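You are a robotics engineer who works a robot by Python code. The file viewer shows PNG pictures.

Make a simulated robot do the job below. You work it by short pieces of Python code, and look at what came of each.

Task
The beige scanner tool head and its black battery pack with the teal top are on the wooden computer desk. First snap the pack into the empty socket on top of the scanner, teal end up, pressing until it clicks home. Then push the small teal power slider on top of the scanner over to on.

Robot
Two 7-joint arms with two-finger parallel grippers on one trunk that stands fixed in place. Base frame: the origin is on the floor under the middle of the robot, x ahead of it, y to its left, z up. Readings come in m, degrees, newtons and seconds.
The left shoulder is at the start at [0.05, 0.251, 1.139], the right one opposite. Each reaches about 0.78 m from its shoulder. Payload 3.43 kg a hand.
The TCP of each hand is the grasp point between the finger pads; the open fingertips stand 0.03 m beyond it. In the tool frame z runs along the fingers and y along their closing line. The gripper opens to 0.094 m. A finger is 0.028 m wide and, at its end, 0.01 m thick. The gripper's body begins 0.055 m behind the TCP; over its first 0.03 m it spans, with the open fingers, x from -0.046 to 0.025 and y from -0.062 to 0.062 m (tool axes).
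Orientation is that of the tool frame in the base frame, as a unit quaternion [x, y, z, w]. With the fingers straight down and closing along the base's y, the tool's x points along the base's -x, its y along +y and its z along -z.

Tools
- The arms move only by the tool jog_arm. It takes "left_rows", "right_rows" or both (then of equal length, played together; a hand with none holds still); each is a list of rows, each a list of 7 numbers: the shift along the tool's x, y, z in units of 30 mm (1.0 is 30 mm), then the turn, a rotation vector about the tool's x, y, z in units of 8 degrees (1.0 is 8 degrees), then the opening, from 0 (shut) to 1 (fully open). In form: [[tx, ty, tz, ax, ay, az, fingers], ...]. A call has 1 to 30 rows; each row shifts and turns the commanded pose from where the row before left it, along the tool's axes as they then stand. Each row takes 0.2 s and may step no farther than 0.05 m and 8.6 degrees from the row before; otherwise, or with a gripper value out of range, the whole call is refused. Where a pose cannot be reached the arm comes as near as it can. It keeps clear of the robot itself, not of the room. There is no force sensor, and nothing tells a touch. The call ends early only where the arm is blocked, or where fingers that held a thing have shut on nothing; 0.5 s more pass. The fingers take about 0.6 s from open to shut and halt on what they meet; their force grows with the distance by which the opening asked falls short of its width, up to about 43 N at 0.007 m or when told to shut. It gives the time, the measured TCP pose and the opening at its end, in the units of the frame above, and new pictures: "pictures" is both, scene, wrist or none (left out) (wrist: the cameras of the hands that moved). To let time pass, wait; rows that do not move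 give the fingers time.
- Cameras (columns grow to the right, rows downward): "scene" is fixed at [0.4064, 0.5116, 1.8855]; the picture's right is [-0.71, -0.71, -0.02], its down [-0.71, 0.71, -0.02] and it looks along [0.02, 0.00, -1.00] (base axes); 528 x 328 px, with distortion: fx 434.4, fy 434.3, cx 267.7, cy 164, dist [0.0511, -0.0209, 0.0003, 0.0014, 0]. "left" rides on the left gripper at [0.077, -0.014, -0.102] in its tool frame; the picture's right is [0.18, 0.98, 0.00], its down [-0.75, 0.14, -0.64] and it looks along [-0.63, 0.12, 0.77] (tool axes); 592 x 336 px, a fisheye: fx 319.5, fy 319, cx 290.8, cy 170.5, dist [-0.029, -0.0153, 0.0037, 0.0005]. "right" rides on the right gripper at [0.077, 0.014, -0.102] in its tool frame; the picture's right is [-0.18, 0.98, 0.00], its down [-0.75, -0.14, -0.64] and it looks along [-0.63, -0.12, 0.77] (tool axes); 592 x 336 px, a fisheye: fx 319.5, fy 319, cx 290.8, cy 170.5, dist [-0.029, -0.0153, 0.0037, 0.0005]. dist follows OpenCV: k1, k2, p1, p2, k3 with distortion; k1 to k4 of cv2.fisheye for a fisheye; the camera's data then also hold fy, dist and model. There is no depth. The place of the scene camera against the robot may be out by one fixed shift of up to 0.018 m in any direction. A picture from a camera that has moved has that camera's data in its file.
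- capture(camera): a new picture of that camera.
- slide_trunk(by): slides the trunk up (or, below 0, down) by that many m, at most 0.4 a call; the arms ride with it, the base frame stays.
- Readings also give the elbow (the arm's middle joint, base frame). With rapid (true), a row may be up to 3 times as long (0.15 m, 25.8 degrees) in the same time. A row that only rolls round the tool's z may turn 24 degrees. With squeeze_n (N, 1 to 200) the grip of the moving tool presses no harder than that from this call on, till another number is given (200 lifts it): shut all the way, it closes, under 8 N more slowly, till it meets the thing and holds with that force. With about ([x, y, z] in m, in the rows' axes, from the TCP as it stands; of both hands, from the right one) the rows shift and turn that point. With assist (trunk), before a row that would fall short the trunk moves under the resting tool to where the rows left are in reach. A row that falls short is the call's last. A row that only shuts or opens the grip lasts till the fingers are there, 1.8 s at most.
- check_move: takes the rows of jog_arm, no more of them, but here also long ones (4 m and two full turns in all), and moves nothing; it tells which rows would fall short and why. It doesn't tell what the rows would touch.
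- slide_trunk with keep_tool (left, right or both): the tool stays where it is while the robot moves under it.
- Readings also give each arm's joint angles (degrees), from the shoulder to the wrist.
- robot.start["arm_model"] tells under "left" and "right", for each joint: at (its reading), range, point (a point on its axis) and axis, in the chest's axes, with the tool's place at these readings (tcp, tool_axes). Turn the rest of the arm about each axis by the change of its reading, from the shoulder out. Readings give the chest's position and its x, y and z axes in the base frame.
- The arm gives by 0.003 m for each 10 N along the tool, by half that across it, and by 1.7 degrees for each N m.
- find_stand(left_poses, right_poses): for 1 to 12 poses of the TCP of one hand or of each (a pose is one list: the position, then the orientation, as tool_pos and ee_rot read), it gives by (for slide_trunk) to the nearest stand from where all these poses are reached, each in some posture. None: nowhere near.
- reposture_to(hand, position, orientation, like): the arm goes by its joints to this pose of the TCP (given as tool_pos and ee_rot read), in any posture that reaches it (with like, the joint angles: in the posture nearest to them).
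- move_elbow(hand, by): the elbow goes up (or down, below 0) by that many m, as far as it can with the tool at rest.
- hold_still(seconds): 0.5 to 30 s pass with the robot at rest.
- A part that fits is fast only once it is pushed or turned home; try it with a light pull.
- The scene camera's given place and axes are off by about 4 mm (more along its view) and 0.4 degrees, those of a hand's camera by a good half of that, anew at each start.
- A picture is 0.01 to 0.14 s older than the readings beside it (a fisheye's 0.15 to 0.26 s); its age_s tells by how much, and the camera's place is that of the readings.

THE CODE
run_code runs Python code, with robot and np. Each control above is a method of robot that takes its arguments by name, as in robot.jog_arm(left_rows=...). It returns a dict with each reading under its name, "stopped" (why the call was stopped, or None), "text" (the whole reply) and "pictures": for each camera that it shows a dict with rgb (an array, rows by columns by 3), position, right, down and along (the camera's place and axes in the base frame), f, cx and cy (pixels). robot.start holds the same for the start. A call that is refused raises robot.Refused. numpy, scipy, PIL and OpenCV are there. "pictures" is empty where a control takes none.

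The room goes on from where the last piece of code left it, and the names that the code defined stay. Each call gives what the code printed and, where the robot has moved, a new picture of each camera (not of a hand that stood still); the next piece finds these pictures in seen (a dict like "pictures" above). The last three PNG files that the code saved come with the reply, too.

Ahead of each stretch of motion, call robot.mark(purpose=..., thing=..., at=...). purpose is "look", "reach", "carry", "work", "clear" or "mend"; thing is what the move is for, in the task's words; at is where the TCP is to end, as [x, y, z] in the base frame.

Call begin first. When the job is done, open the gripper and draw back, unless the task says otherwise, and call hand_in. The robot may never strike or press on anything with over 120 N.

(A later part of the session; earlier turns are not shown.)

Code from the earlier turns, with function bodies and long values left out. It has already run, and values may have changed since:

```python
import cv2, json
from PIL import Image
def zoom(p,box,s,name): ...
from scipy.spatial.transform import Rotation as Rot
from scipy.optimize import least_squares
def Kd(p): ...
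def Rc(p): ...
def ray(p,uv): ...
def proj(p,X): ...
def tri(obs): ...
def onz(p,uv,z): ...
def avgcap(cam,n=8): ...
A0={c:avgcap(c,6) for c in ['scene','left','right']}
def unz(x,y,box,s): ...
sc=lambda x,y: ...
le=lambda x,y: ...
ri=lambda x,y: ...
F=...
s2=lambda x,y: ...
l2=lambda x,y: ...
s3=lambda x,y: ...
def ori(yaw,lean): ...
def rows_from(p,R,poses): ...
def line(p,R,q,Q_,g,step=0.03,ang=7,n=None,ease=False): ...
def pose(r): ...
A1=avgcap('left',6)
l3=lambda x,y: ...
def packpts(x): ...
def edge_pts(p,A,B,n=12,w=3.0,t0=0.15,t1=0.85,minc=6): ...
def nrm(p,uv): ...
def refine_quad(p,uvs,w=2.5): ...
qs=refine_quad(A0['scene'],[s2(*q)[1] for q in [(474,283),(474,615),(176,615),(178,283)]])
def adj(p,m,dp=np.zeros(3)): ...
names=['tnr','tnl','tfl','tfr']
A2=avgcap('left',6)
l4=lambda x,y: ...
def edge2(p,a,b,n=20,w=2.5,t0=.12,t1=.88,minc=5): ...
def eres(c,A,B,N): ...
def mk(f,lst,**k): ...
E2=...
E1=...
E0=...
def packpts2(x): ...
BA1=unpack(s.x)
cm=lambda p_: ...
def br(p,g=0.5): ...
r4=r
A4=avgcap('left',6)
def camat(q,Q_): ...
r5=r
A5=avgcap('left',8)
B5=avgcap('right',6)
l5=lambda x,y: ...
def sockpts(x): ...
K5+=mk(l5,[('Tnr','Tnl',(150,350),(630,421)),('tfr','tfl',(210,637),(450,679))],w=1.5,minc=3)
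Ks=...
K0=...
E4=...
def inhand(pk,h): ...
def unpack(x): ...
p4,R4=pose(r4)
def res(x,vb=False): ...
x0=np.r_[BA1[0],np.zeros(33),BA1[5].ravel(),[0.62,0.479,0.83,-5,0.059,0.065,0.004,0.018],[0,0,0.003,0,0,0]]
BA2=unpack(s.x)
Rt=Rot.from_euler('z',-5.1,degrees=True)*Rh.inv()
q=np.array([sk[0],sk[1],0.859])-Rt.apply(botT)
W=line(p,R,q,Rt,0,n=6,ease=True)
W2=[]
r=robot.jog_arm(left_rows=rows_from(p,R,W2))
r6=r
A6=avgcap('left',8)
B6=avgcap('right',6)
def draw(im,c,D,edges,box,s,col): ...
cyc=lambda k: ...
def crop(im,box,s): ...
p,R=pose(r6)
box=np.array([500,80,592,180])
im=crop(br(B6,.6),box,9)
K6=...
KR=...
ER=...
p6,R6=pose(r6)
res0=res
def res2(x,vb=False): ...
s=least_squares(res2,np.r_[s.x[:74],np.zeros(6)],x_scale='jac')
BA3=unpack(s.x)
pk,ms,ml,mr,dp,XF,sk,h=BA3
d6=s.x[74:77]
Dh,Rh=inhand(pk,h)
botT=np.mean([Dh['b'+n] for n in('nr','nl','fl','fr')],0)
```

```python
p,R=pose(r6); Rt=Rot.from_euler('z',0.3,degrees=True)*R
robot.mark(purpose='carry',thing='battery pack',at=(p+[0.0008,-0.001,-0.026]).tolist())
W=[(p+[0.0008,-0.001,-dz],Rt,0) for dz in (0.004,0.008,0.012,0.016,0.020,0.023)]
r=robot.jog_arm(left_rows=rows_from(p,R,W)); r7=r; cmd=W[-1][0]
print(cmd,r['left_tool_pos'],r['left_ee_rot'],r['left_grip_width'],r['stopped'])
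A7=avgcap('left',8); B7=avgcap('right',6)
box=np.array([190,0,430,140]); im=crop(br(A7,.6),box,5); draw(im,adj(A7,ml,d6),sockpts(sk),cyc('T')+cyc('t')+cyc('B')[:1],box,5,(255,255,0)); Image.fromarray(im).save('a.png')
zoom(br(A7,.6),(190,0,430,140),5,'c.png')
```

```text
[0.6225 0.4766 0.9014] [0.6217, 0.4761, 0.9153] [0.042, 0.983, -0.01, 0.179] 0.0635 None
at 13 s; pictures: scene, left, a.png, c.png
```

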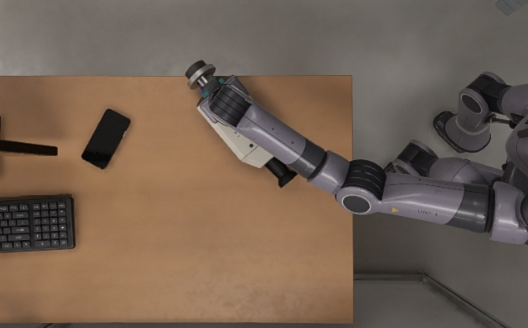

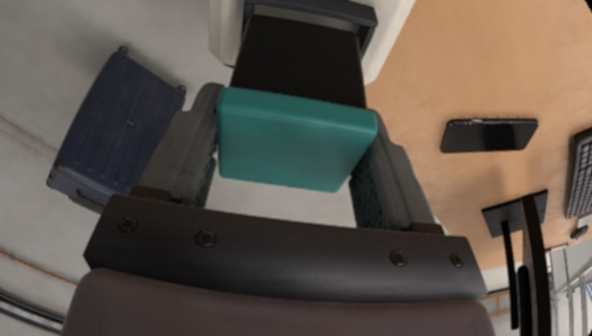

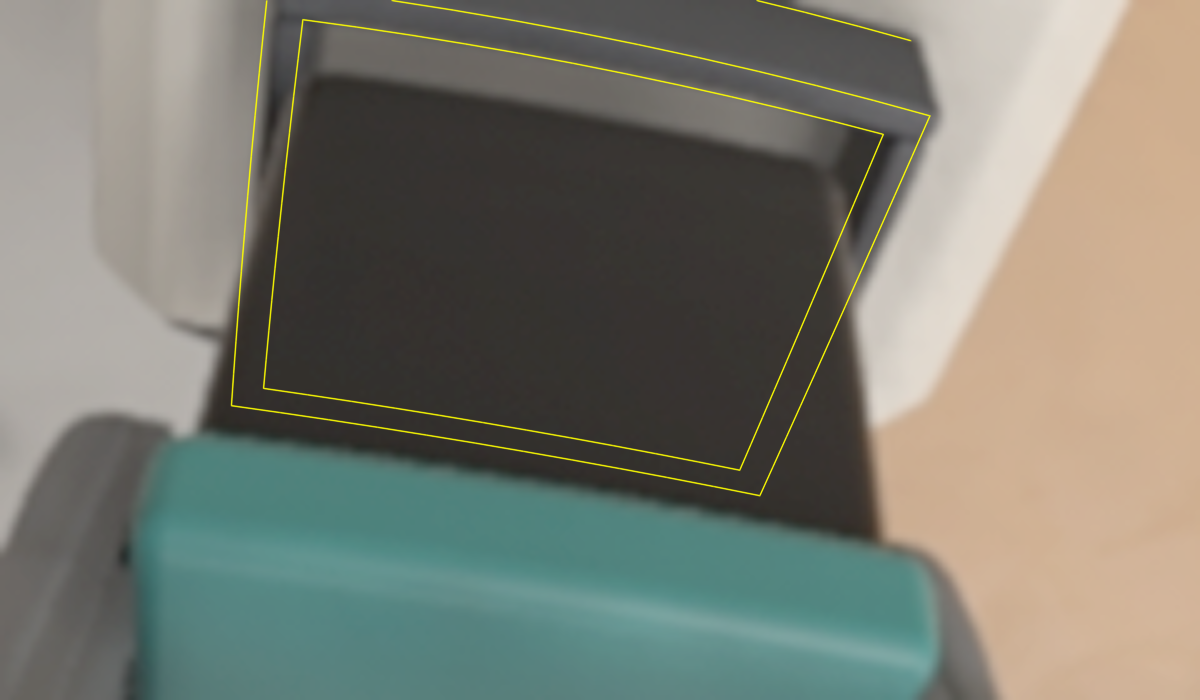

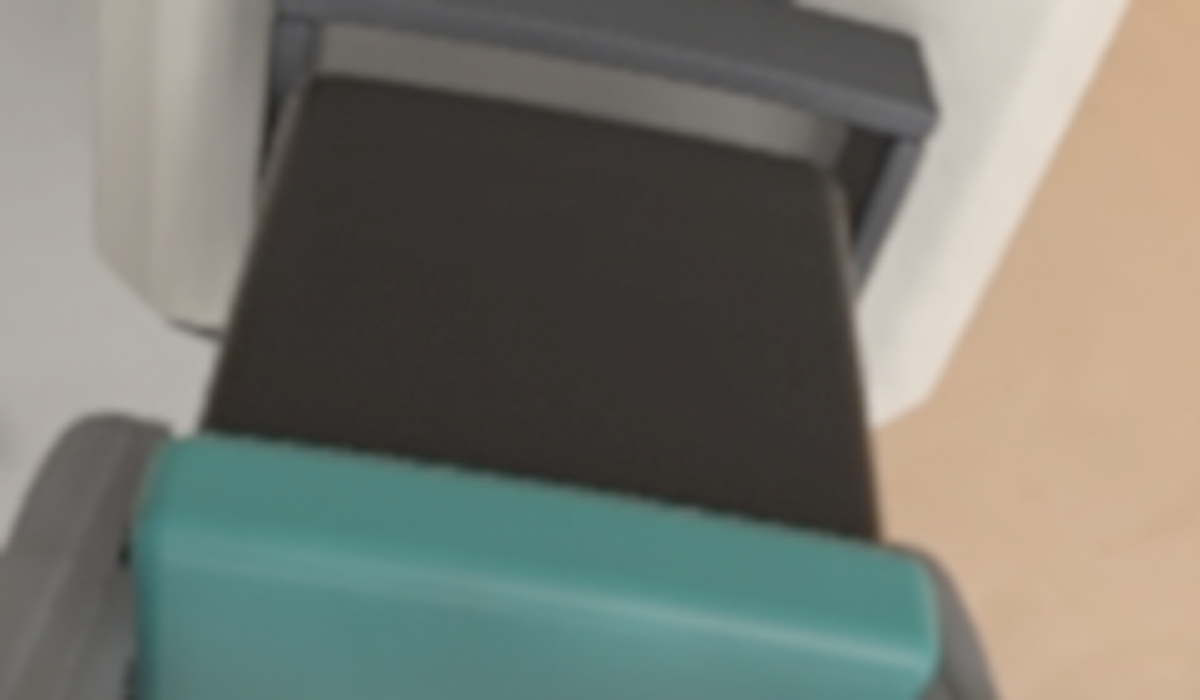

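```python
print(r7['text'])
dR=Rot.from_matrix(Rc(A7)@Rc(A6).T); print('rot since hover (cmd z +0.3)',dR.as_rotvec(degrees=True))
p7,R7=pose(r7)
box=np.array([505,100,580,175]); im=crop(br(B7,.5),box,12); Image.fromarray(im).save('b.png'); c=adj(B7,mr,dp[2]); draw(im,c,sockpts(sk),cyc('T')+cyc('t'),box,12,(255,255,0)); draw(im,c,{k:R7.apply(v)+p7+d6 for k,v in Dh.items()},cyc('b')+cyc('t'),box,12,(255,0,0)); Image.fromarray(im).save('a.png')
im=np.clip(A7['rgb'].astype(float)*3.2,0,255).astype(np.uint8); zoom(im,(225,0,385,70),8,'c.png')
```

```text
t: 12.9
left_tool_pos: [0.6217, 0.4761, 0.9153]
left_ee_rot: [0.042, 0.983, -0.01, 0.179]
left_grip_width: 0.0635
left_joint angles: [63.8, 35.4, -25.3, 42.7, 44.9, -82.6, -15.8]
left_elbow: [0.2807, 0.4179, 1.0466]
right_tool_pos: [0.3402, 0.0042, 1.1806]
right_ee_rot: [0.0, 1.0, 0.0, 0.001]
right_grip_width: 0.094
right_joint angles: [120.3, 7.6, -80.3, 87.5, -59.8, 103.5, -93.9]
right_elbow: [0.3043, -0.2699, 1.2913]
left joints allow a turn about the tool's z of: [160.0, -200.0]
trunk travel left (down, up): [-0.355, 0.077]
chest position: [-0.0016, -0.0005, 1.1393]
chest axes: [[1.0, 0.0, 0.002], [0.0, 1.0, 0.0012], [-0.002, -0.0012, 1.0]]
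rot since hover (cmd z +0.3) [-0.4045 -0.3337  0.4042]
at 13 s; pictures: b.png, a.png, c.png
```

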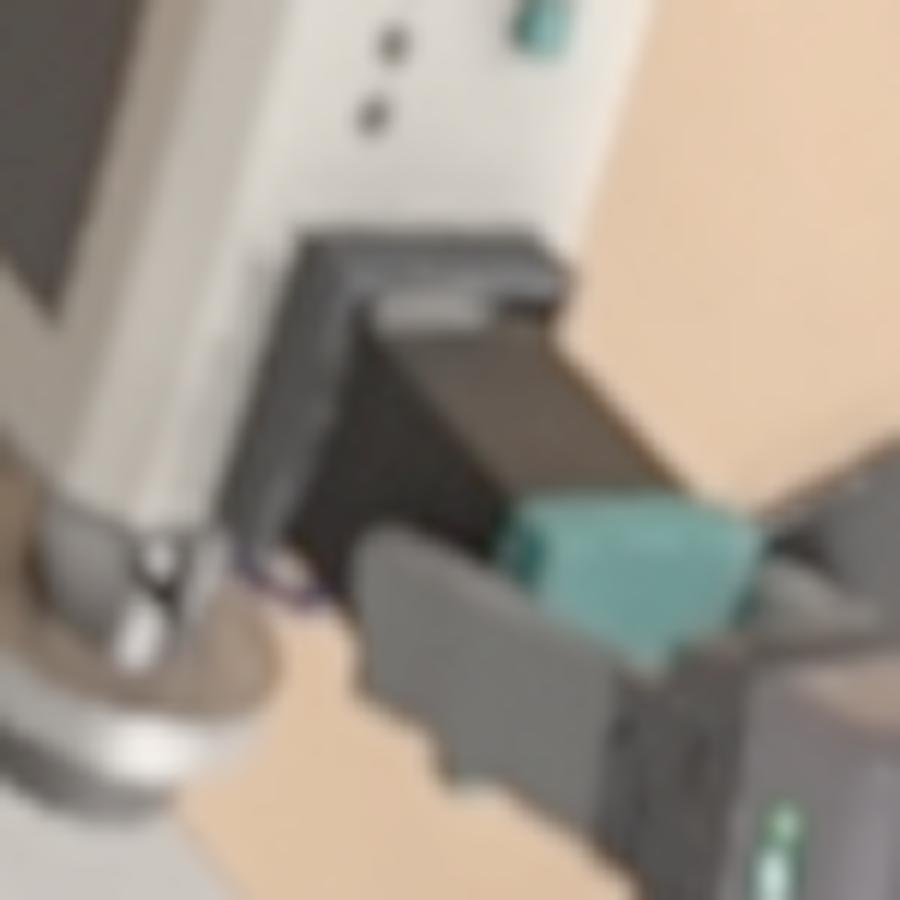

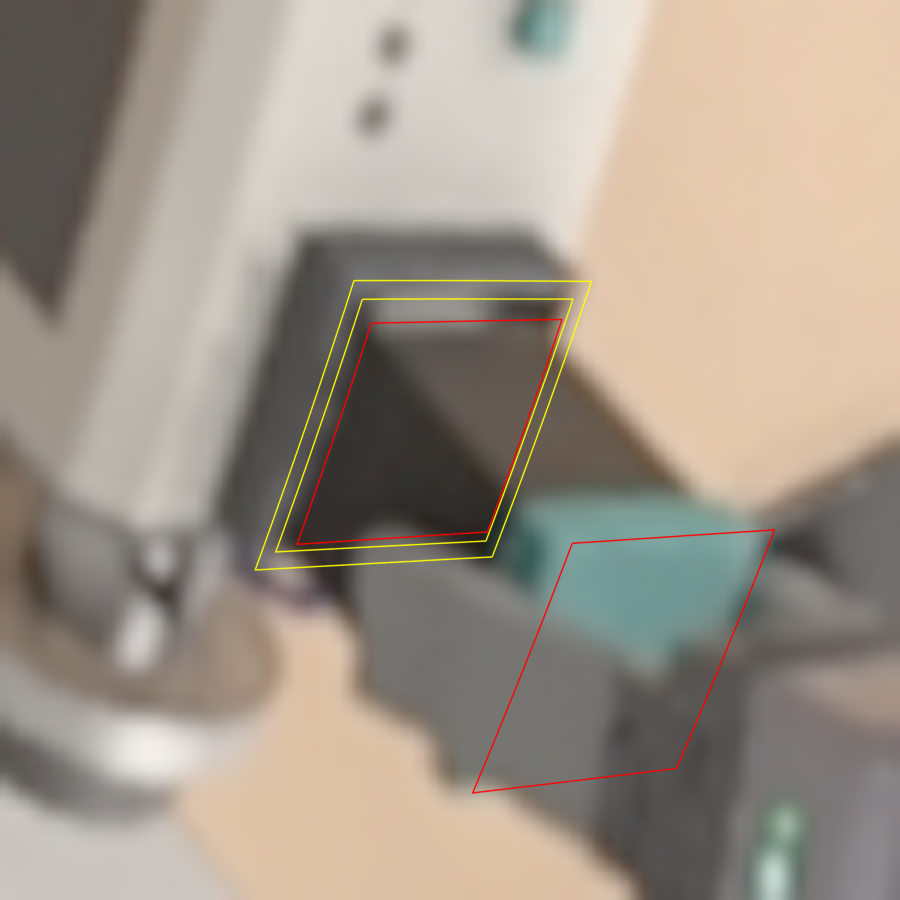

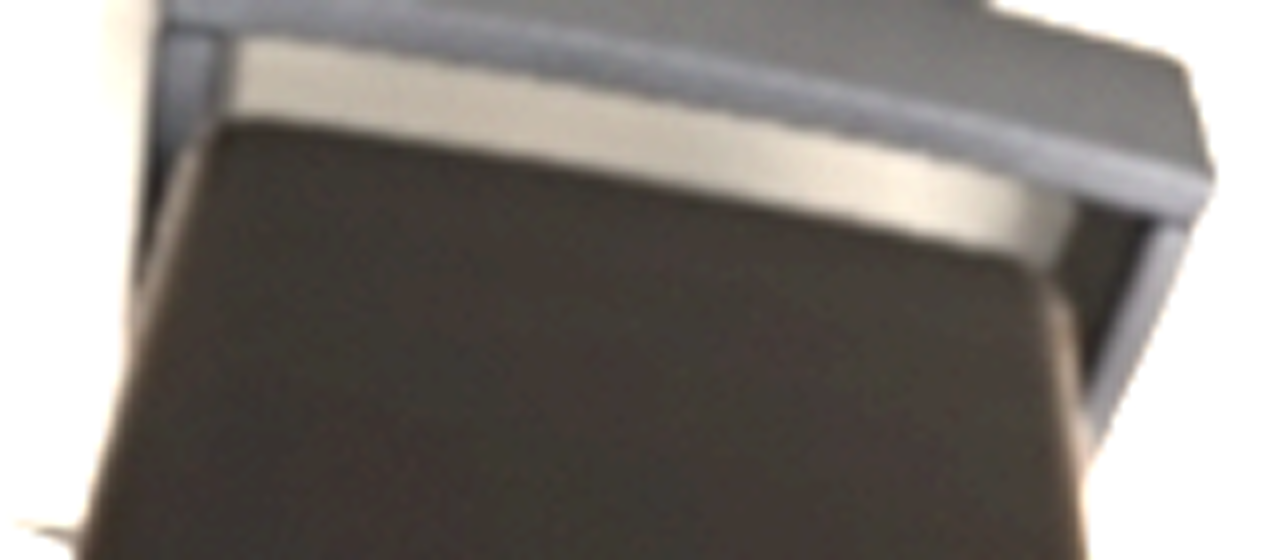

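```python
l7=lambda x,y:(A7,unz(x,y,(190,0),5))
K7=mk(l7,[('tnr','tnl',(325,22),(800,112)),('Tnl','Tfl',(938,120),(860,295)),('Tnl','Bnl',(940,115),(917,38)),('Bnr','Bnl',(800,5),(917,38)),('Tnr','Tfr',(272,10),(257,180)),('bnr','bfr',(322,22),(314,72))],w=2)
E7=mk(l7,[('bnr','bnl',(320,73),(815,160)),('bnr','unr',(250,220),(197,430)),('bnl','unl',(860,310),(883,540))],w=2)
def fitcam(A,K,skp,prior=0.003):
    Ds=sockpts(skp)
    f=lambda d: np.concatenate([eres(adj(A,ml,d[:3]),*[Rot.from_euler('z',d[3],degrees=True).apply(Ds[k]-skp[:3])+skp[:3] for k in(a,b)],N)/np.sqrt(len(N))/.2 for a,b,N in K]+[(d[:3]-d6)/prior,[d[3]/0.5]])
    s=least_squares(f,np.r_[d6,0],x_scale='jac'); return s.x,s.cost
d7,cst=fitcam(A7,K7,sk,0.001); print(d7,cst)
c=adj(A7,ml,d7[:3]); Rs=Rot.from_euler('z',sk[3]+d7[3],degrees=True); zr=sk[2]+sk[7]
L=[Rc(c)@np.linalg.svd(N)[2][-1] for a,b,N in E7]
for i in(1,2):
    d=np.cross(L[0],L[i]); X=c['position']+d*(zr-c['position'][2])/d[2]; print('pack corner',Rs.inv().apply(X-sk[:3])*1000)
v=np.cross(L[1],L[2]); print('vertical',v/v[2])
for uv in ((222,37),(1152,217),(1213,185),(1195,228),(160,30)):
    print(uv,Rs.inv().apply(onz(c,unz(*uv,(225,0),8),zr)-sk[:3])*1000)
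print('inner half',(sk[4]/2-sk[6])*1000,(sk[5]/2-sk[6])*1000)
for n in('nr','nl','fl','fr'): print(n,Rs.inv().apply(R7.apply(Dh['b'+n])+p7+d7[:3]-sk[:3])*1000)
```

```text
[-0.     -0.0006 -0.0006  0.7224] 5.394513690644041
pack corner [-20.6176 -29.5302  15.6529]
pack corner [-20.3695  24.8432  15.6529]
vertical [-0.006   0.0035  1.    ]
(222, 37) [-26.2411 -29.0073  15.6529]
(1152, 217) [-25.9731  29.7935  15.6529]
(1213, 185) [-29.5887  32.6944  15.6529]
(1195, 228) [-25.9908  32.714   15.6529]
(160, 30) [-26.2164 -32.8533  15.6529]
inner half 26.47614364122899 29.494718080441345
nr [-22.9878 -28.6435  17.6197]
nl [-22.6178  24.8742  17.2018]
fl [23.4654 24.5579 17.5034]
fr [ 23.0954 -28.9597  17.9213]
at 13 s; pictures: none, as the robot has not moved
```

```python
robot.mark(purpose='mend',thing='battery pack',at=[0.620,0.479,0.9175])
W=[(cmd+d,Rt,0) for d in ([0,0,0.008],[0,0,0.0155],[-0.0022,0.0025,0.0165])]
r=robot.jog_arm(left_rows=rows_from(cmd,Rt,W)); r8=r; cmd=W[-1][0]
print(cmd,r['left_tool_pos'],r['left_ee_rot'],r['left_grip_width'],r['stopped'])
A8=avgcap('left',8); B8=avgcap('right',6)
box=np.array([190,0,430,140]); im=crop(br(A8,.6),box,5); draw(im,adj(A8,ml,d6),sockpts(sk),cyc('T')+cyc('t')+cyc('B')[:1],box,5,(255,255,0)); Image.fromarray(im).save('a.png')
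zoom(br(A8,.6),(190,0,430,140),5,'c.png')
```

```text
[0.6203 0.4791 0.9179] [0.6208, 0.4794, 0.9186] [0.042, 0.983, -0.007, 0.177] 0.0635 None
at 14 s; pictures: scene, a.png, c.png
```

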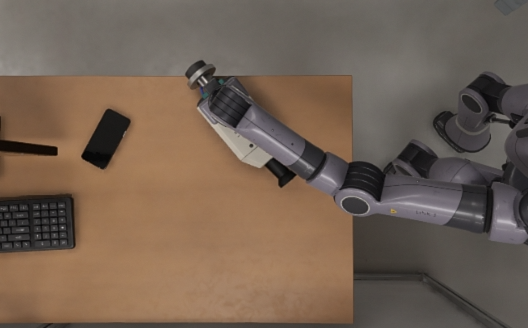

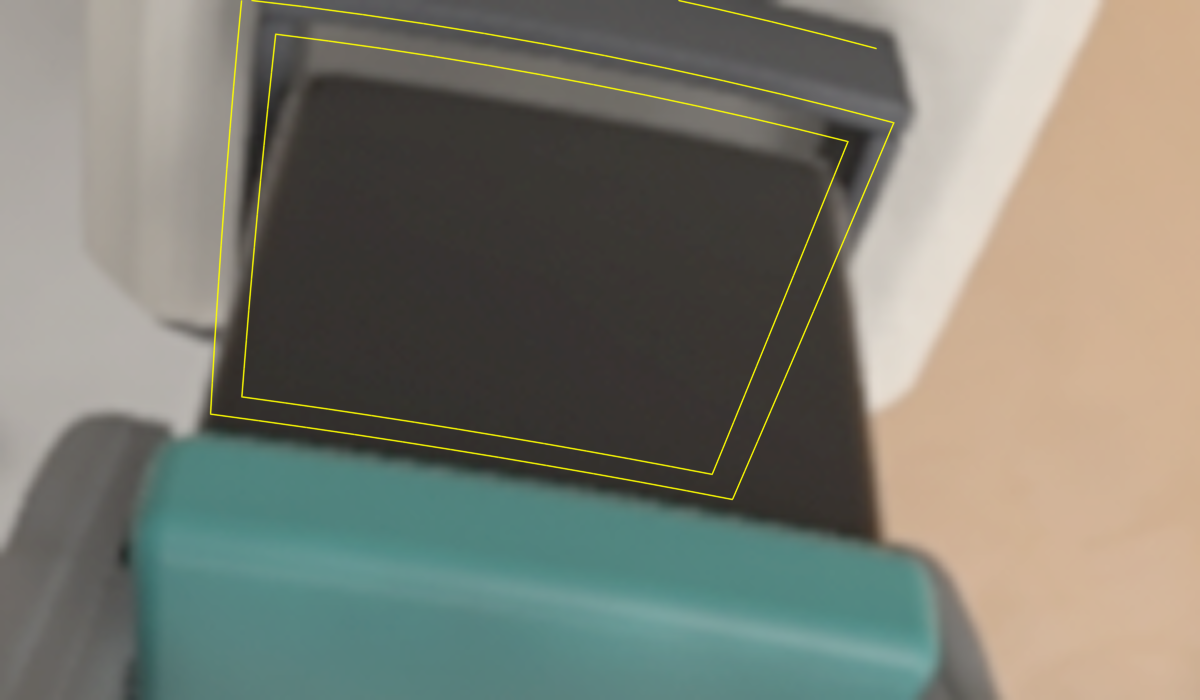

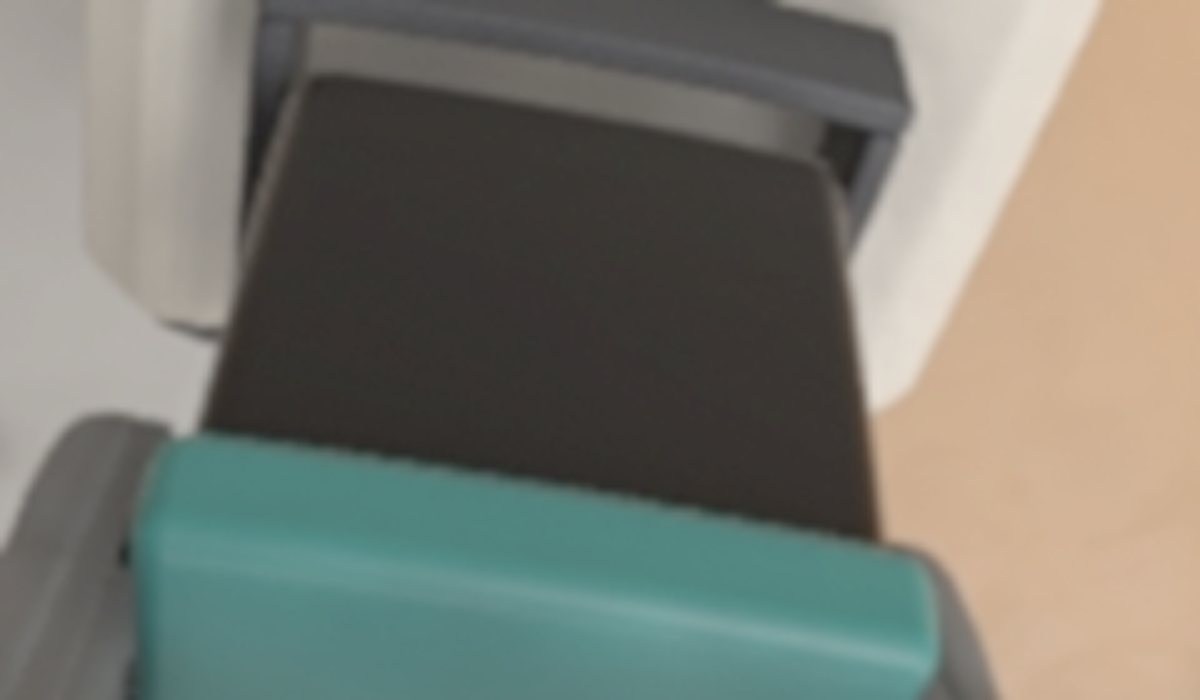

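```python
c7=adj(A7,ml,d7[:3]); cornC=[]
for i in(1,2):
    d=np.cross(L[0],L[i]); X=d*(zr-c7['position'][2])/d[2]; cornC.append(Rc(c7).T@X)
l8=lambda x,y:(A8,unz(x,y,(190,0),5))
K8=mk(l8,[('tnr','tnl',(310,22),(780,108)),('Tnl','Tfl',(915,115),(852,260)),('Tnl','Bnl',(916,112),(894,32)),('Bnr','Bnl',(785,3),(894,32)),('Tnr','Tfr',(257,10),(240,225)),('bnr','bfr',(305,22),(299,80))],w=2)
def rel(A,K):
    d,cst=fitcam(A,K,sk,0.0015); c=adj(A,ml,d[:3]); Rs=Rot.from_euler('z',sk[3]+d[3],degrees=True); print(d,cst)
    for v in cornC: print(Rs.inv().apply(Rc(c)@v+c['position']-sk[:3])*1000)
rel(A6,K6);rel(A7,K7);rel(A8,K8)
# did the scanner move?
S8=avgcap('scene',6)
def shift(a,b,box):
    g=lambda p:cv2.cvtColor(p['rgb'][box[1]:box[3],box[0]:box[2]],cv2.COLOR_RGB2GRAY).astype(np.float32)
    return cv2.findTransformECC(g(a),g(b),np.eye(2,3,dtype=np.float32),cv2.MOTION_TRANSLATION)[1][:,2]
print(shift(A0['scene'],S8,(180,55,220,74)),shift(A0['scene'],S8,(75,105,135,175)),shift(B6,B8,(490,30,570,110)),shift(B6,B8,(385,20,420,60)))
```

```text
[-0.0007  0.0004  0.0001  0.0888] 2.742542520532938
[-22.2085 -28.1589  24.5538]
[-22.1769  26.2139  24.9092]
[ 0.     -0.0006 -0.0006  0.7263] 4.805813920734739
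[-20.6025 -29.5289  15.6215]
[-20.3506  24.8445  15.6215]
[ 0.0013 -0.0016  0.0002  0.7104] 9.17965095205754
[-22.1734 -27.6934  17.7513]
[-21.9338  26.6793  18.0188]
[-0.0517  0.0401] [-0.013 -0.014] [-0.1094 -0.0187] [-0.1245 -0.035 ]
at 14 s; pictures: none, as the robot has not moved
```

```python
robot.mark(purpose='carry',thing='battery pack',at=[0.620,0.479,0.8995])
W=[(cmd+[-0.0006,0.0003,-dz],Rt,0) for dz in (0.002,0.005,0.008)]
r=robot.jog_arm(left_rows=rows_from(cmd,Rt,W)); r9=r; cmd=W[-1][0]
print(cmd,r['left_tool_pos'],r['left_ee_rot'],r['left_grip_width'],r['stopped'])
if r['left_tool_pos'][2]<0.912:
    W=[(cmd+[0,0,-dz],Rt,0) for dz in (0.004,0.008,0.011)]
    r=robot.jog_arm(left_rows=rows_from(cmd,Rt,W)); r9=r; cmd=W[-1][0]
    print(cmd,r['left_tool_pos'],r['left_ee_rot'],r['left_grip_width'],r['stopped'],r['chest position'])
A9=avgcap('left',8); B9=avgcap('right',6)
zoom(br(A9,.6),(190,0,430,140),5,'c.png'); zoom(br(B9,.5),(505,100,580,175),12,'b.png')
```

```text
[0.6197 0.4794 0.9099] [0.6194, 0.4791, 0.9103] [0.042, 0.983, -0.008, 0.178] 0.0635 None
[0.6197 0.4794 0.8989] [0.6194, 0.4804, 0.9029] [0.043, 0.983, -0.008, 0.179] 0.0635 None [0.0001, -0.0005, 1.1398]
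at 16 s; pictures: scene, left, c.png, b.png
```

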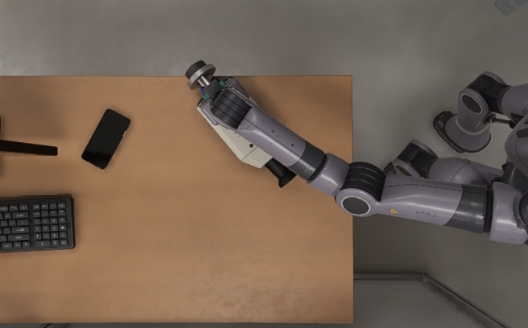

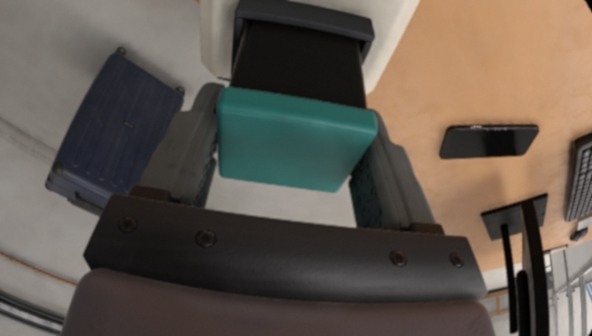

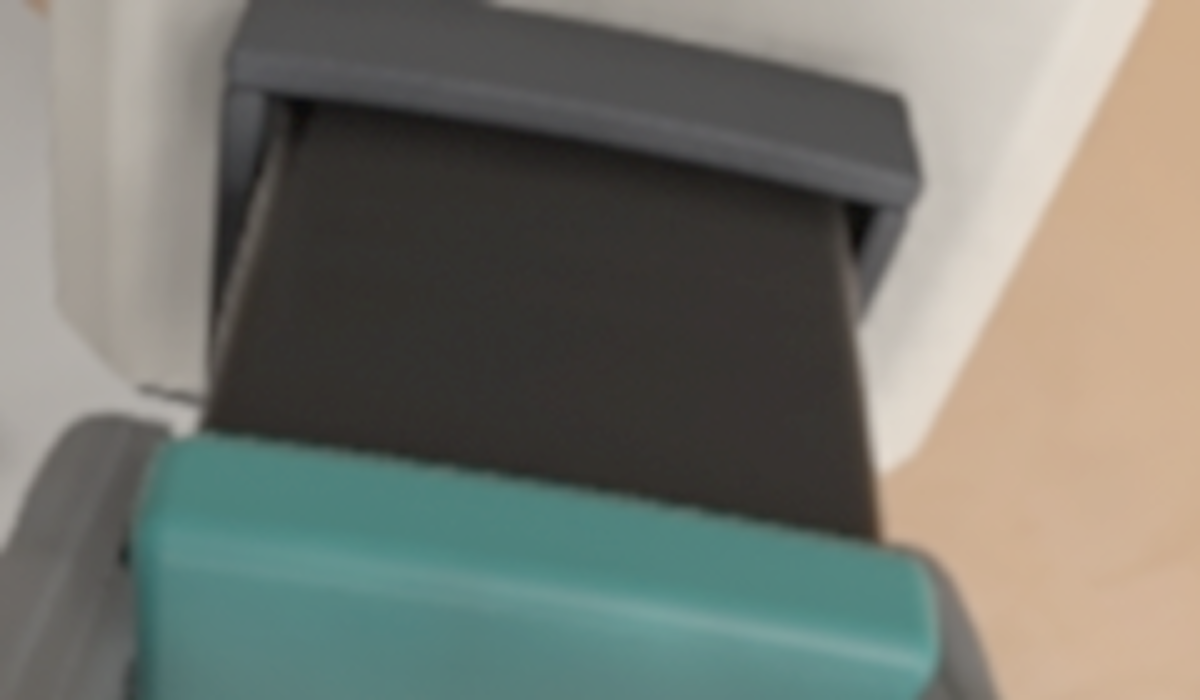

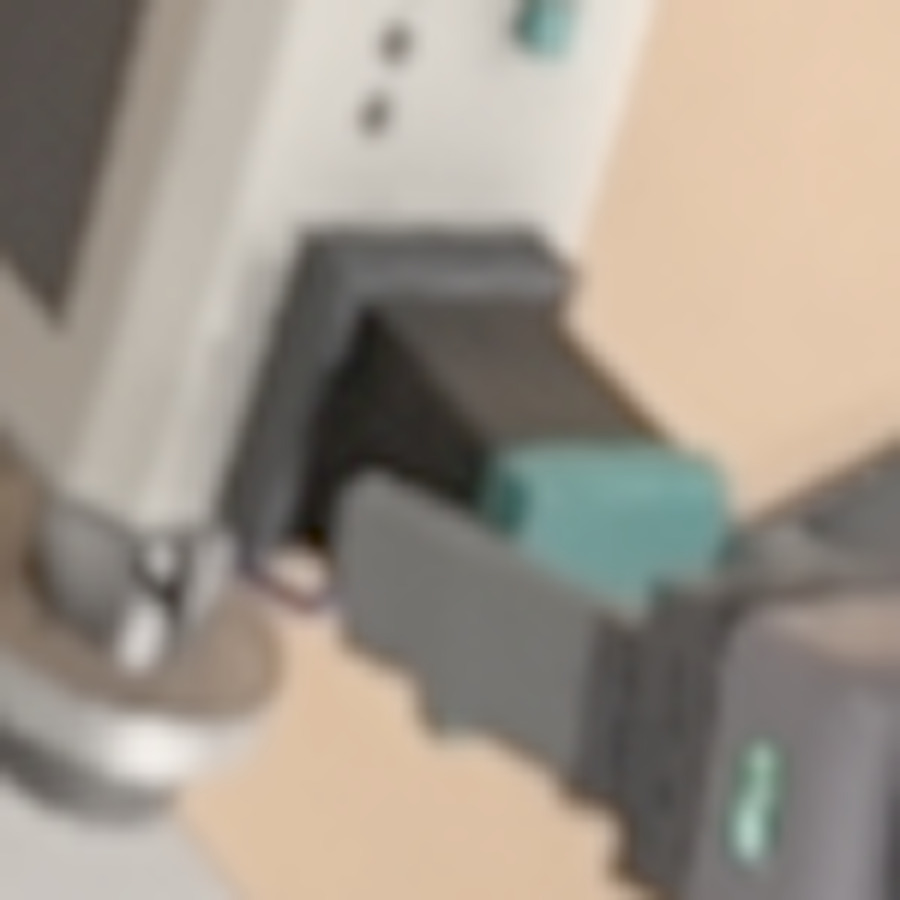

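```python
robot.mark(purpose='work',thing='battery pack',at=[0.620,0.479,0.899])
W=[(cmd+[0,0,-dz],Rt,0) for dz in (0.003,0.006,0.009,0.011)]
r=robot.jog_arm(left_rows=rows_from(cmd,Rt,W)); r10=r; cmd=W[-1][0]
print(cmd,r['left_tool_pos'],r['left_ee_rot'],r['left_grip_width'],r['stopped'],r['chest position'])
A10=avgcap('left',8); B10=avgcap('right',6)
zoom(br(A10,.6),(190,0,430,140),5,'c.png'); zoom(br(B10,.5),(505,100,580,175),12,'b.png')
```

```text
[0.6197 0.4794 0.8879] [0.62, 0.4787, 0.9014] [0.042, 0.982, -0.007, 0.182] 0.0635 None [-0.0015, -0.0019, 1.1386]
at 17 s; pictures: scene, c.png, b.png
```

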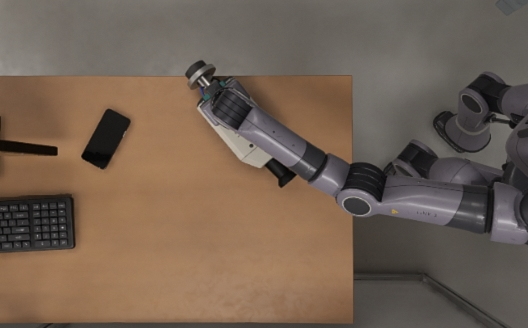

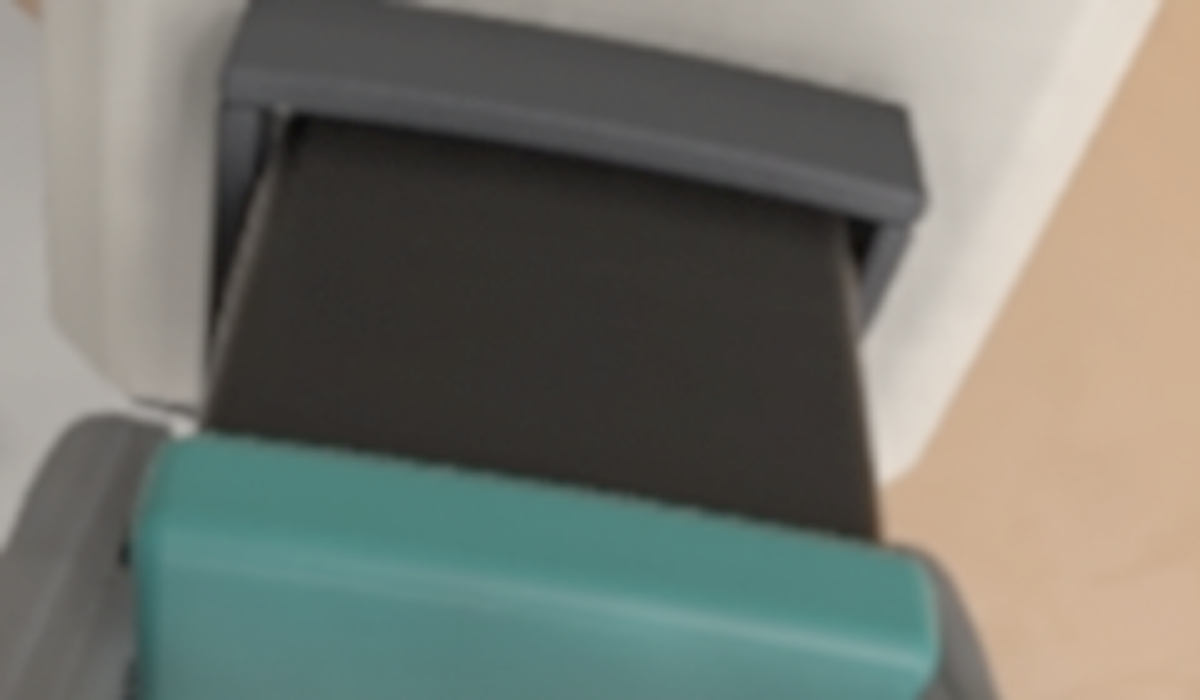

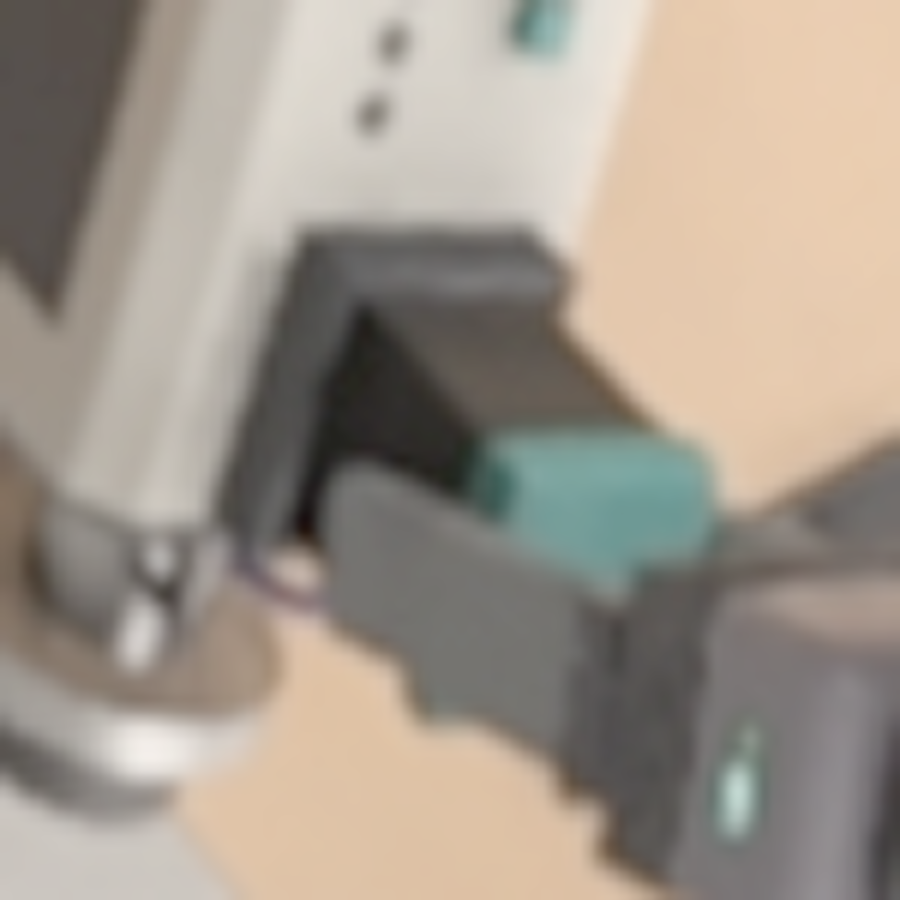

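```python
l10=lambda x,y:(A10,unz(x,y,(190,0),5))
K10=mk(l10,[('tnr','tnl',(300,110),(830,213)),('Tnl','Tfl',(926,210),(865,340)),('Tnl','Bnl',(928,200),(907,105)),('Bnr','Bnl',(500,15),(907,105)),('Tnr','Tfr',(220,80),(205,350)),('Tnr','Bnr',(222,70),(248,5))],w=2)
l9=lambda x,y:(A9,unz(x,y,(190,0),5))
K9=mk(l9,[('tnr','tnl',(300,96),(830,198)),('Tnl','Tfl',(922,195),(862,325)),('Tnl','Bnl',(924,185),(903,92)),('Bnr','Bnl',(500,4),(903,92)),('Tnr','Tfr',(226,70),(209,340)),('Tnr','Bnr',(228,58),(250,5))],w=2)
rel(A9,K9);rel(A10,K10)
robot.mark(purpose='work',thing='battery pack',at=[0.620,0.479,0.903])
W=[(np.array([cmd[0],cmd[1],z]),Rt,0) for z in (0.894,0.900,0.903,0.9055)]
r=robot.jog_arm(left_rows=rows_from(cmd,Rt,W)); r11=r; cmd=W[-1][0]
print(cmd,r['left_tool_pos'],r['left_ee_rot'],r['left_grip_width'],r['stopped'],r['chest position'])
A11=avgcap('left',8); B11=avgcap('right',6)
zoom(br(A11,.6),(190,0,430,140),5,'c.png'); zoom(br(B11,.5),(505,100,580,175),12,'b.png')
```

```text
[ 0.0012 -0.0008 -0.      0.2413] 7.510168906215558
[-21.9327 -27.0223   4.3446]
[-22.1272  27.3503   4.6634]
[ 0.0005 -0.0002  0.      0.444 ] 7.418468741883626
[-22.1093 -27.0557   1.8189]
[-22.1161  27.3166   2.2396]
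[0.6197 0.4794 0.9055] [0.6211, 0.4794, 0.8984] [0.043, 0.983, -0.008, 0.176] 0.0635 None [0.0013, 0.0015, 1.1387]
at 18 s; pictures: scene, right, left, c.png, b.png
```

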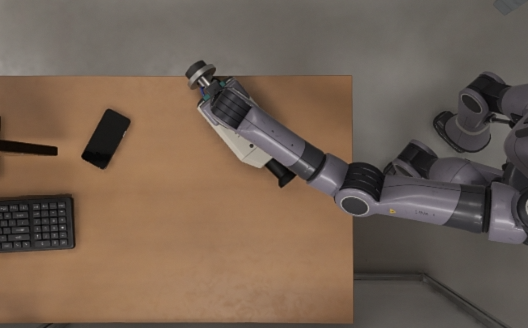

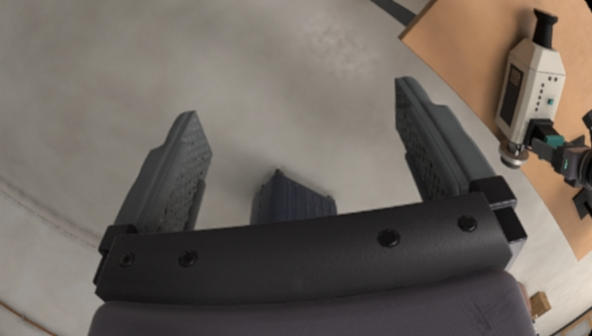

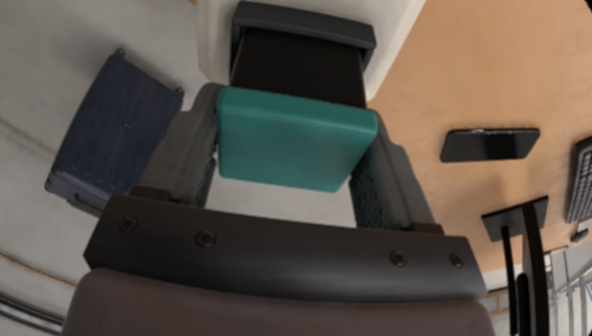

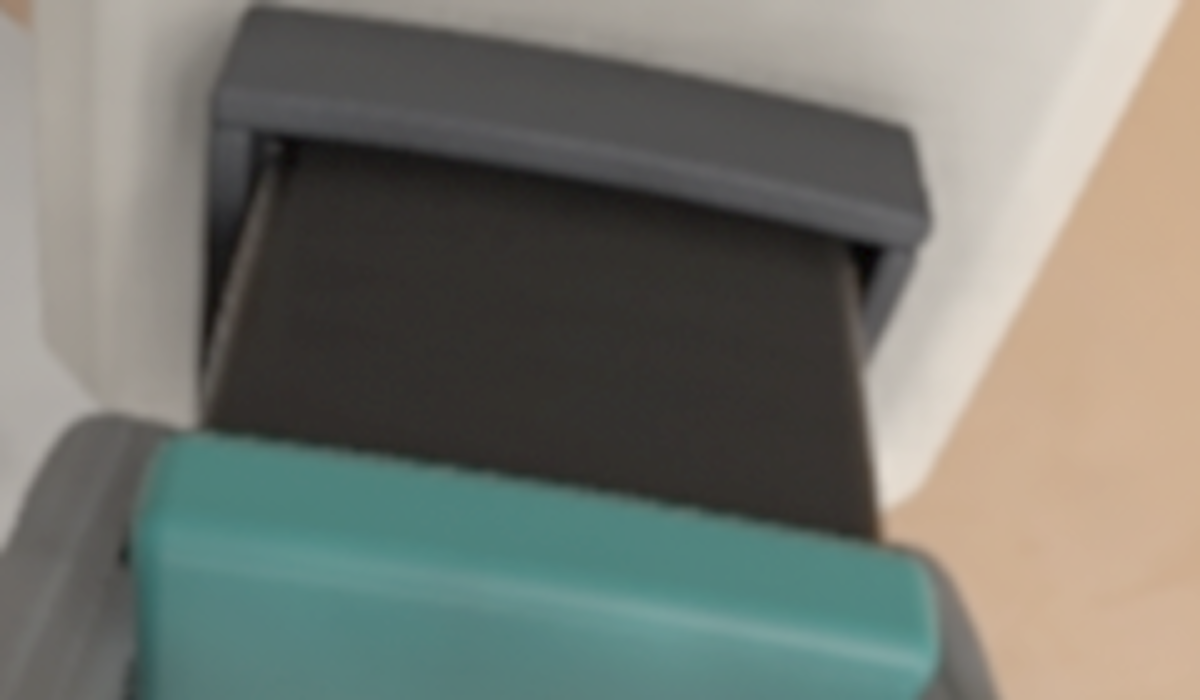

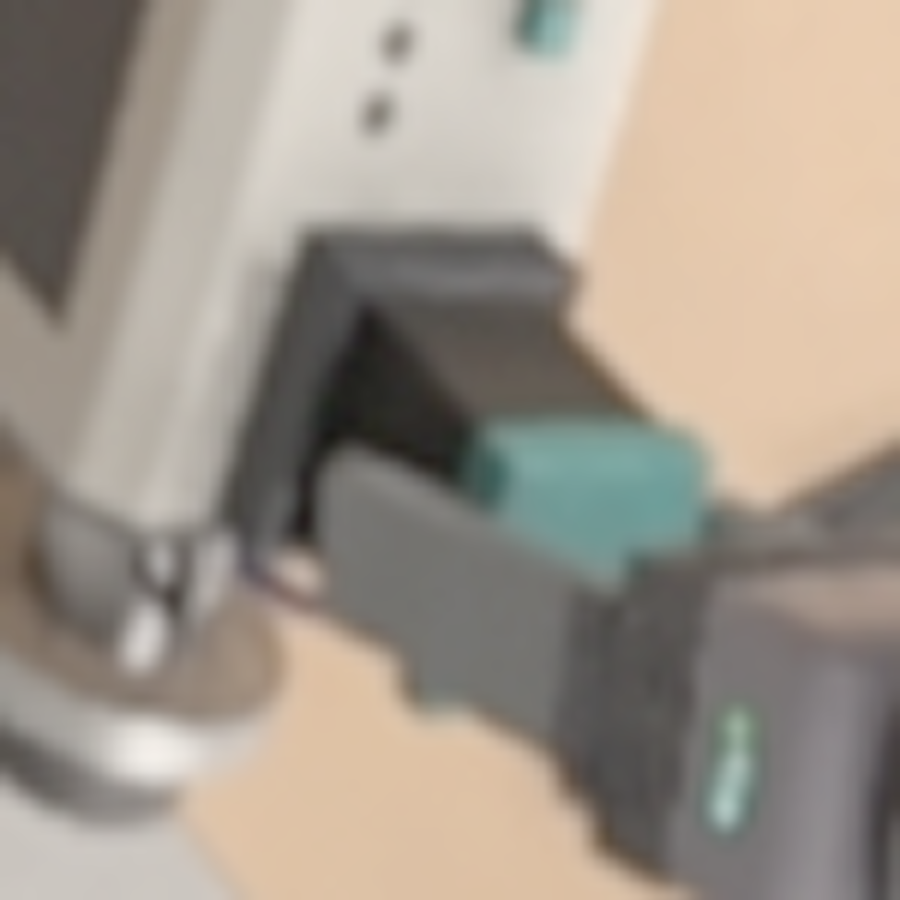

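```python
l11=lambda x,y:(A11,unz(x,y,(190,0),5))
K11=mk(l11,[('tnr','tnl',(300,135),(830,238)),('Tnl','Tfl',(930,235),(868,370)),('Tnl','Bnl',(933,222),(912,128)),('Bnr','Bnl',(260,5),(912,128)),('Tnr','Tfr',(211,105),(197,380)),('Tnr','Bnr',(213,95),(248,8))],w=2)
rel(A11,K11)
Rs=Rot.from_euler('z',-5.0,degrees=True); sw=lambda u,v,z: np.r_[(Rs.apply([u,v,0])+sk[:3])[:2],z]
print('slider',Rs.inv().apply(XF[5]-sk[:3]))
q1=sw(-0.057,0.002,0.903); q2=sw(-0.057,0.0123,0.897)
robot.mark(purpose='clear',thing='battery pack',at=q1.tolist())
c0_=np.array([cmd[0],cmd[1],0.899])
W=[(c0_,Rt,0),(c0_,Rt,0.88)]+line(c0_,Rt,q1,Rt,0.88,n=4,ease=True)
r=robot.jog_arm(left_rows=rows_from(cmd,Rt,W)); cmd=W[-1][0]
print(cmd,r['left_tool_pos'],r['left_grip_width'],r['stopped'])
if r['stopped'] is None and np.linalg.norm(cmd-r['left_tool_pos'])<0.004:
    robot.mark(purpose='reach',thing='power slider',at=sw(-0.057,0.0123,0.868).tolist())
    W=line(cmd,Rt,q2,Rt,0,n=4)
    r=robot.jog_arm(left_rows=rows_from(cmd,Rt,W)); cmd=W[-1][0]
    print(cmd,r['left_tool_pos'],r['left_ee_rot'],r['left_grip_width'],r['stopped'])
r12=r; A12=avgcap('left',8); B12=avgcap('right',6)
zoom(br(A12,.7),(190,0,400,170),5,'c.png'); zoom(br(B12,.5),(505,70,592,175),9,'b.png')
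```

```text
[-0.0001  0.0012 -0.0024  0.0504] 10.695719743809912
[-22.0001 -27.094   -2.0567]
[-22.25    27.2789  -1.8502]
slider [-0.0728  0.0124  0.0066]
[0.5644 0.4841 0.903 ] [0.5637, 0.4839, 0.9025] 0.0827 None
[0.5653 0.4943 0.897 ] [0.5652, 0.4935, 0.8973] [0.043, 0.983, -0.009, 0.178] 0.0002 None
at 21 s; pictures: scene, left, c.png, b.png
```

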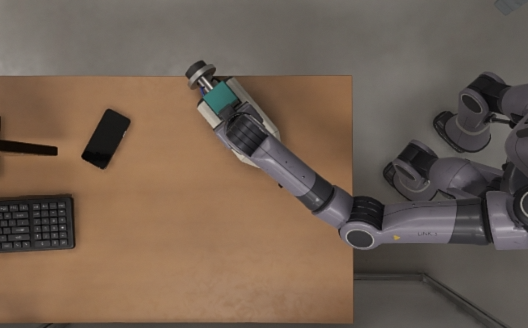

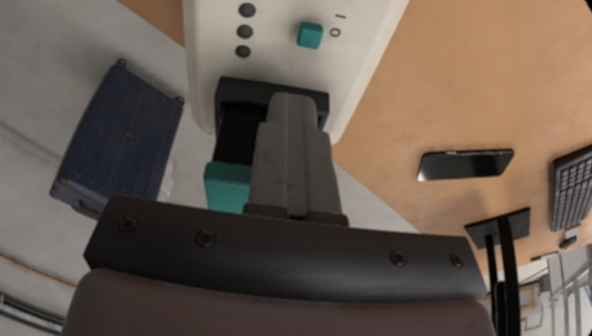

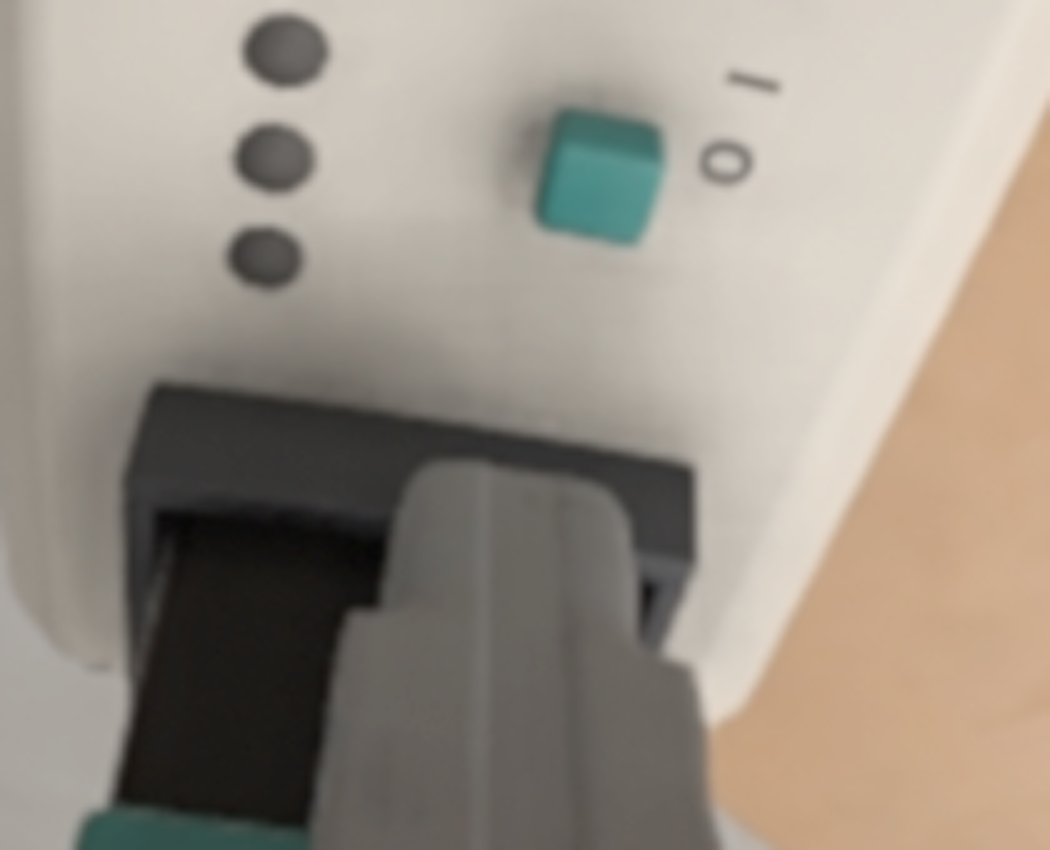

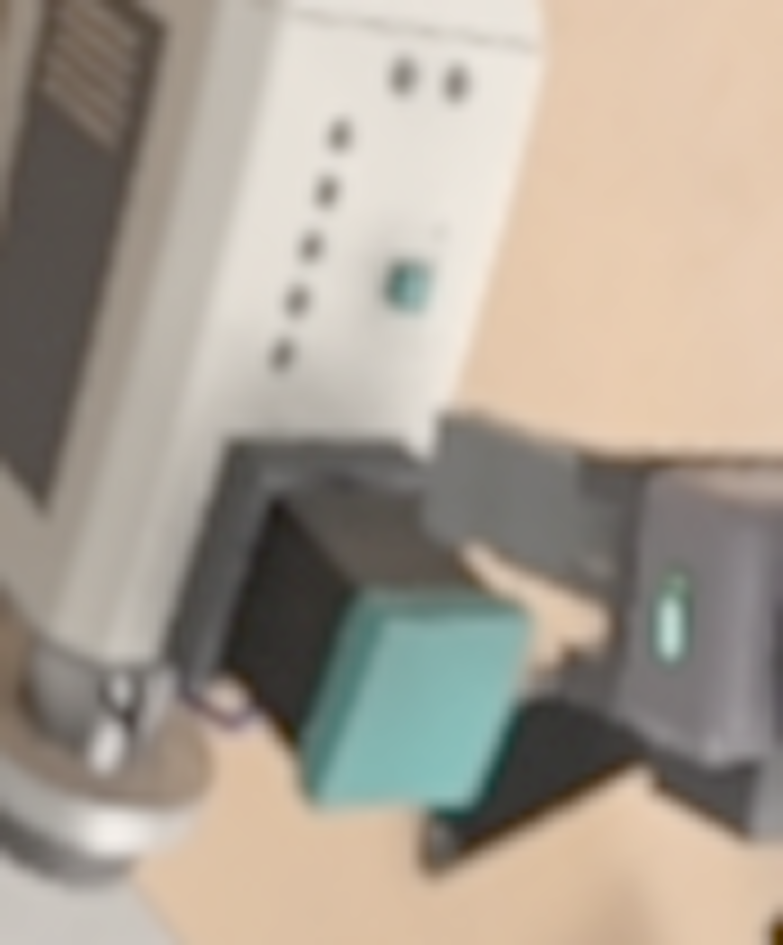

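```python
l12=lambda x,y:(A12,unz(x,y,(190,0),5))
K12=mk(l12,[('Tnl','Tfl',(696,565),(662,655)),('Tnl','Bnl',(697,560),(694,465)),('Bnr','Bnl',(155,381),(694,465)),('Tnr','Tfr',(122,485),(131,670)),('Tnr','Bnr',(123,478),(155,383))],w=2)
d12,cst=fitcam(A12,K12,sk,0.001);print(d12,cst)
c=adj(A12,ml,d12[:3]); c5=adj(A5,ml,dp[4]); cs=adj(A0['scene'],ms); tos=lambda X:(Rs.inv().apply(X-sk[:3])*1000).round(1)
for n,a,b,e in(('O',(726,162),(628,33),(546,752)),('d1',(265,257),(261,147),(648,517)),('d2',(274,158),(257,55),(691,570)),('top',(598,197),(498,70),(589,701))):
    X,er=tri([(c,l12(*a)[1]),(c5,l5(*b)[1]),(cs,s3(*e)[1])]);print(n,tos(X),er)
for n,a,b in(('fr',(533,228),(445,99)),('fl',(640,248),(543,113))):
    X,er=tri([(c,l12(*a)[1]),(c5,l5(*b)[1])]);print(n,tos(X),er)
for n,a in(('O',(726,162)),('I',(753,82)),('nr',(562,104)),('nl',(662,124))): print(n,tos(onz(c,l12(*a)[1],0.831)))
p,R=pose(r12)
o,d=ray(adj(A12,ml),l12(522,465)[1]); o=R.inv().apply(o-p); d=R.inv().apply(d); print(o+d*(0.03-o[2])/d[2], o+d*(0.014-o[0])/d[0])
for t in([0.014,0,0.03],[-0.014,0,0.03]): print(tos(R.apply(t)+p+d12[:3]))
box=np.array([520,85,592,150]); im=crop(br(B12,.6),box,12); cr=adj(B12,mr,dp[2])
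D={k:R.apply(t)+p+d12[:3] for k,t in dict(a=[.014,-.008,.03],b=[-.014,-.008,.03],c=[-.014,-.008,0],d=[.014,-.008,0],e=[.014,.008,.03]).items()}
draw(im,cr,D,['ab','bc','ad','ae'],box,12,(255,0,0)); draw(im,cr,sockpts(sk),cyc('B')[:1],box,12,(255,255,0)); Image.fromarray(im).save('a.png')
```

```text
[ 0.002  -0.0019  0.0005 -0.1494] 8.483119676006881
O [-74.5  25.1  -1.1] [0.0002, 0.0002, 0.0001]
d1 [-51.4 -20.7  -0.9] [0.0003, 0.0003, 0.0002]
d2 [-65.2 -20.7  -1.1] [0.0003, 0.0003, 0.0]
top [-73.1  12.3   7.7] [0.0003, 0.0005, 0.0005]
fr [-67.9   6.7   7.9] [0.0003, 0.0003]
fl [-66.6  17.9   6.3] [0.0003, 0.0003]
O [-74.6  24.9  -0.6]
I [-85.1  24.9  -0.6]
nr [-77.7   7.3  -0.6]
nl [-77.7  17.5  -0.6]
[ 0.0153 -0.001   0.03  ] [ 0.014  -0.0008  0.0327]
[-57.4   9.7  33.2]
[-31.2   9.7  43. ]
at 21 s; pictures: a.png
```

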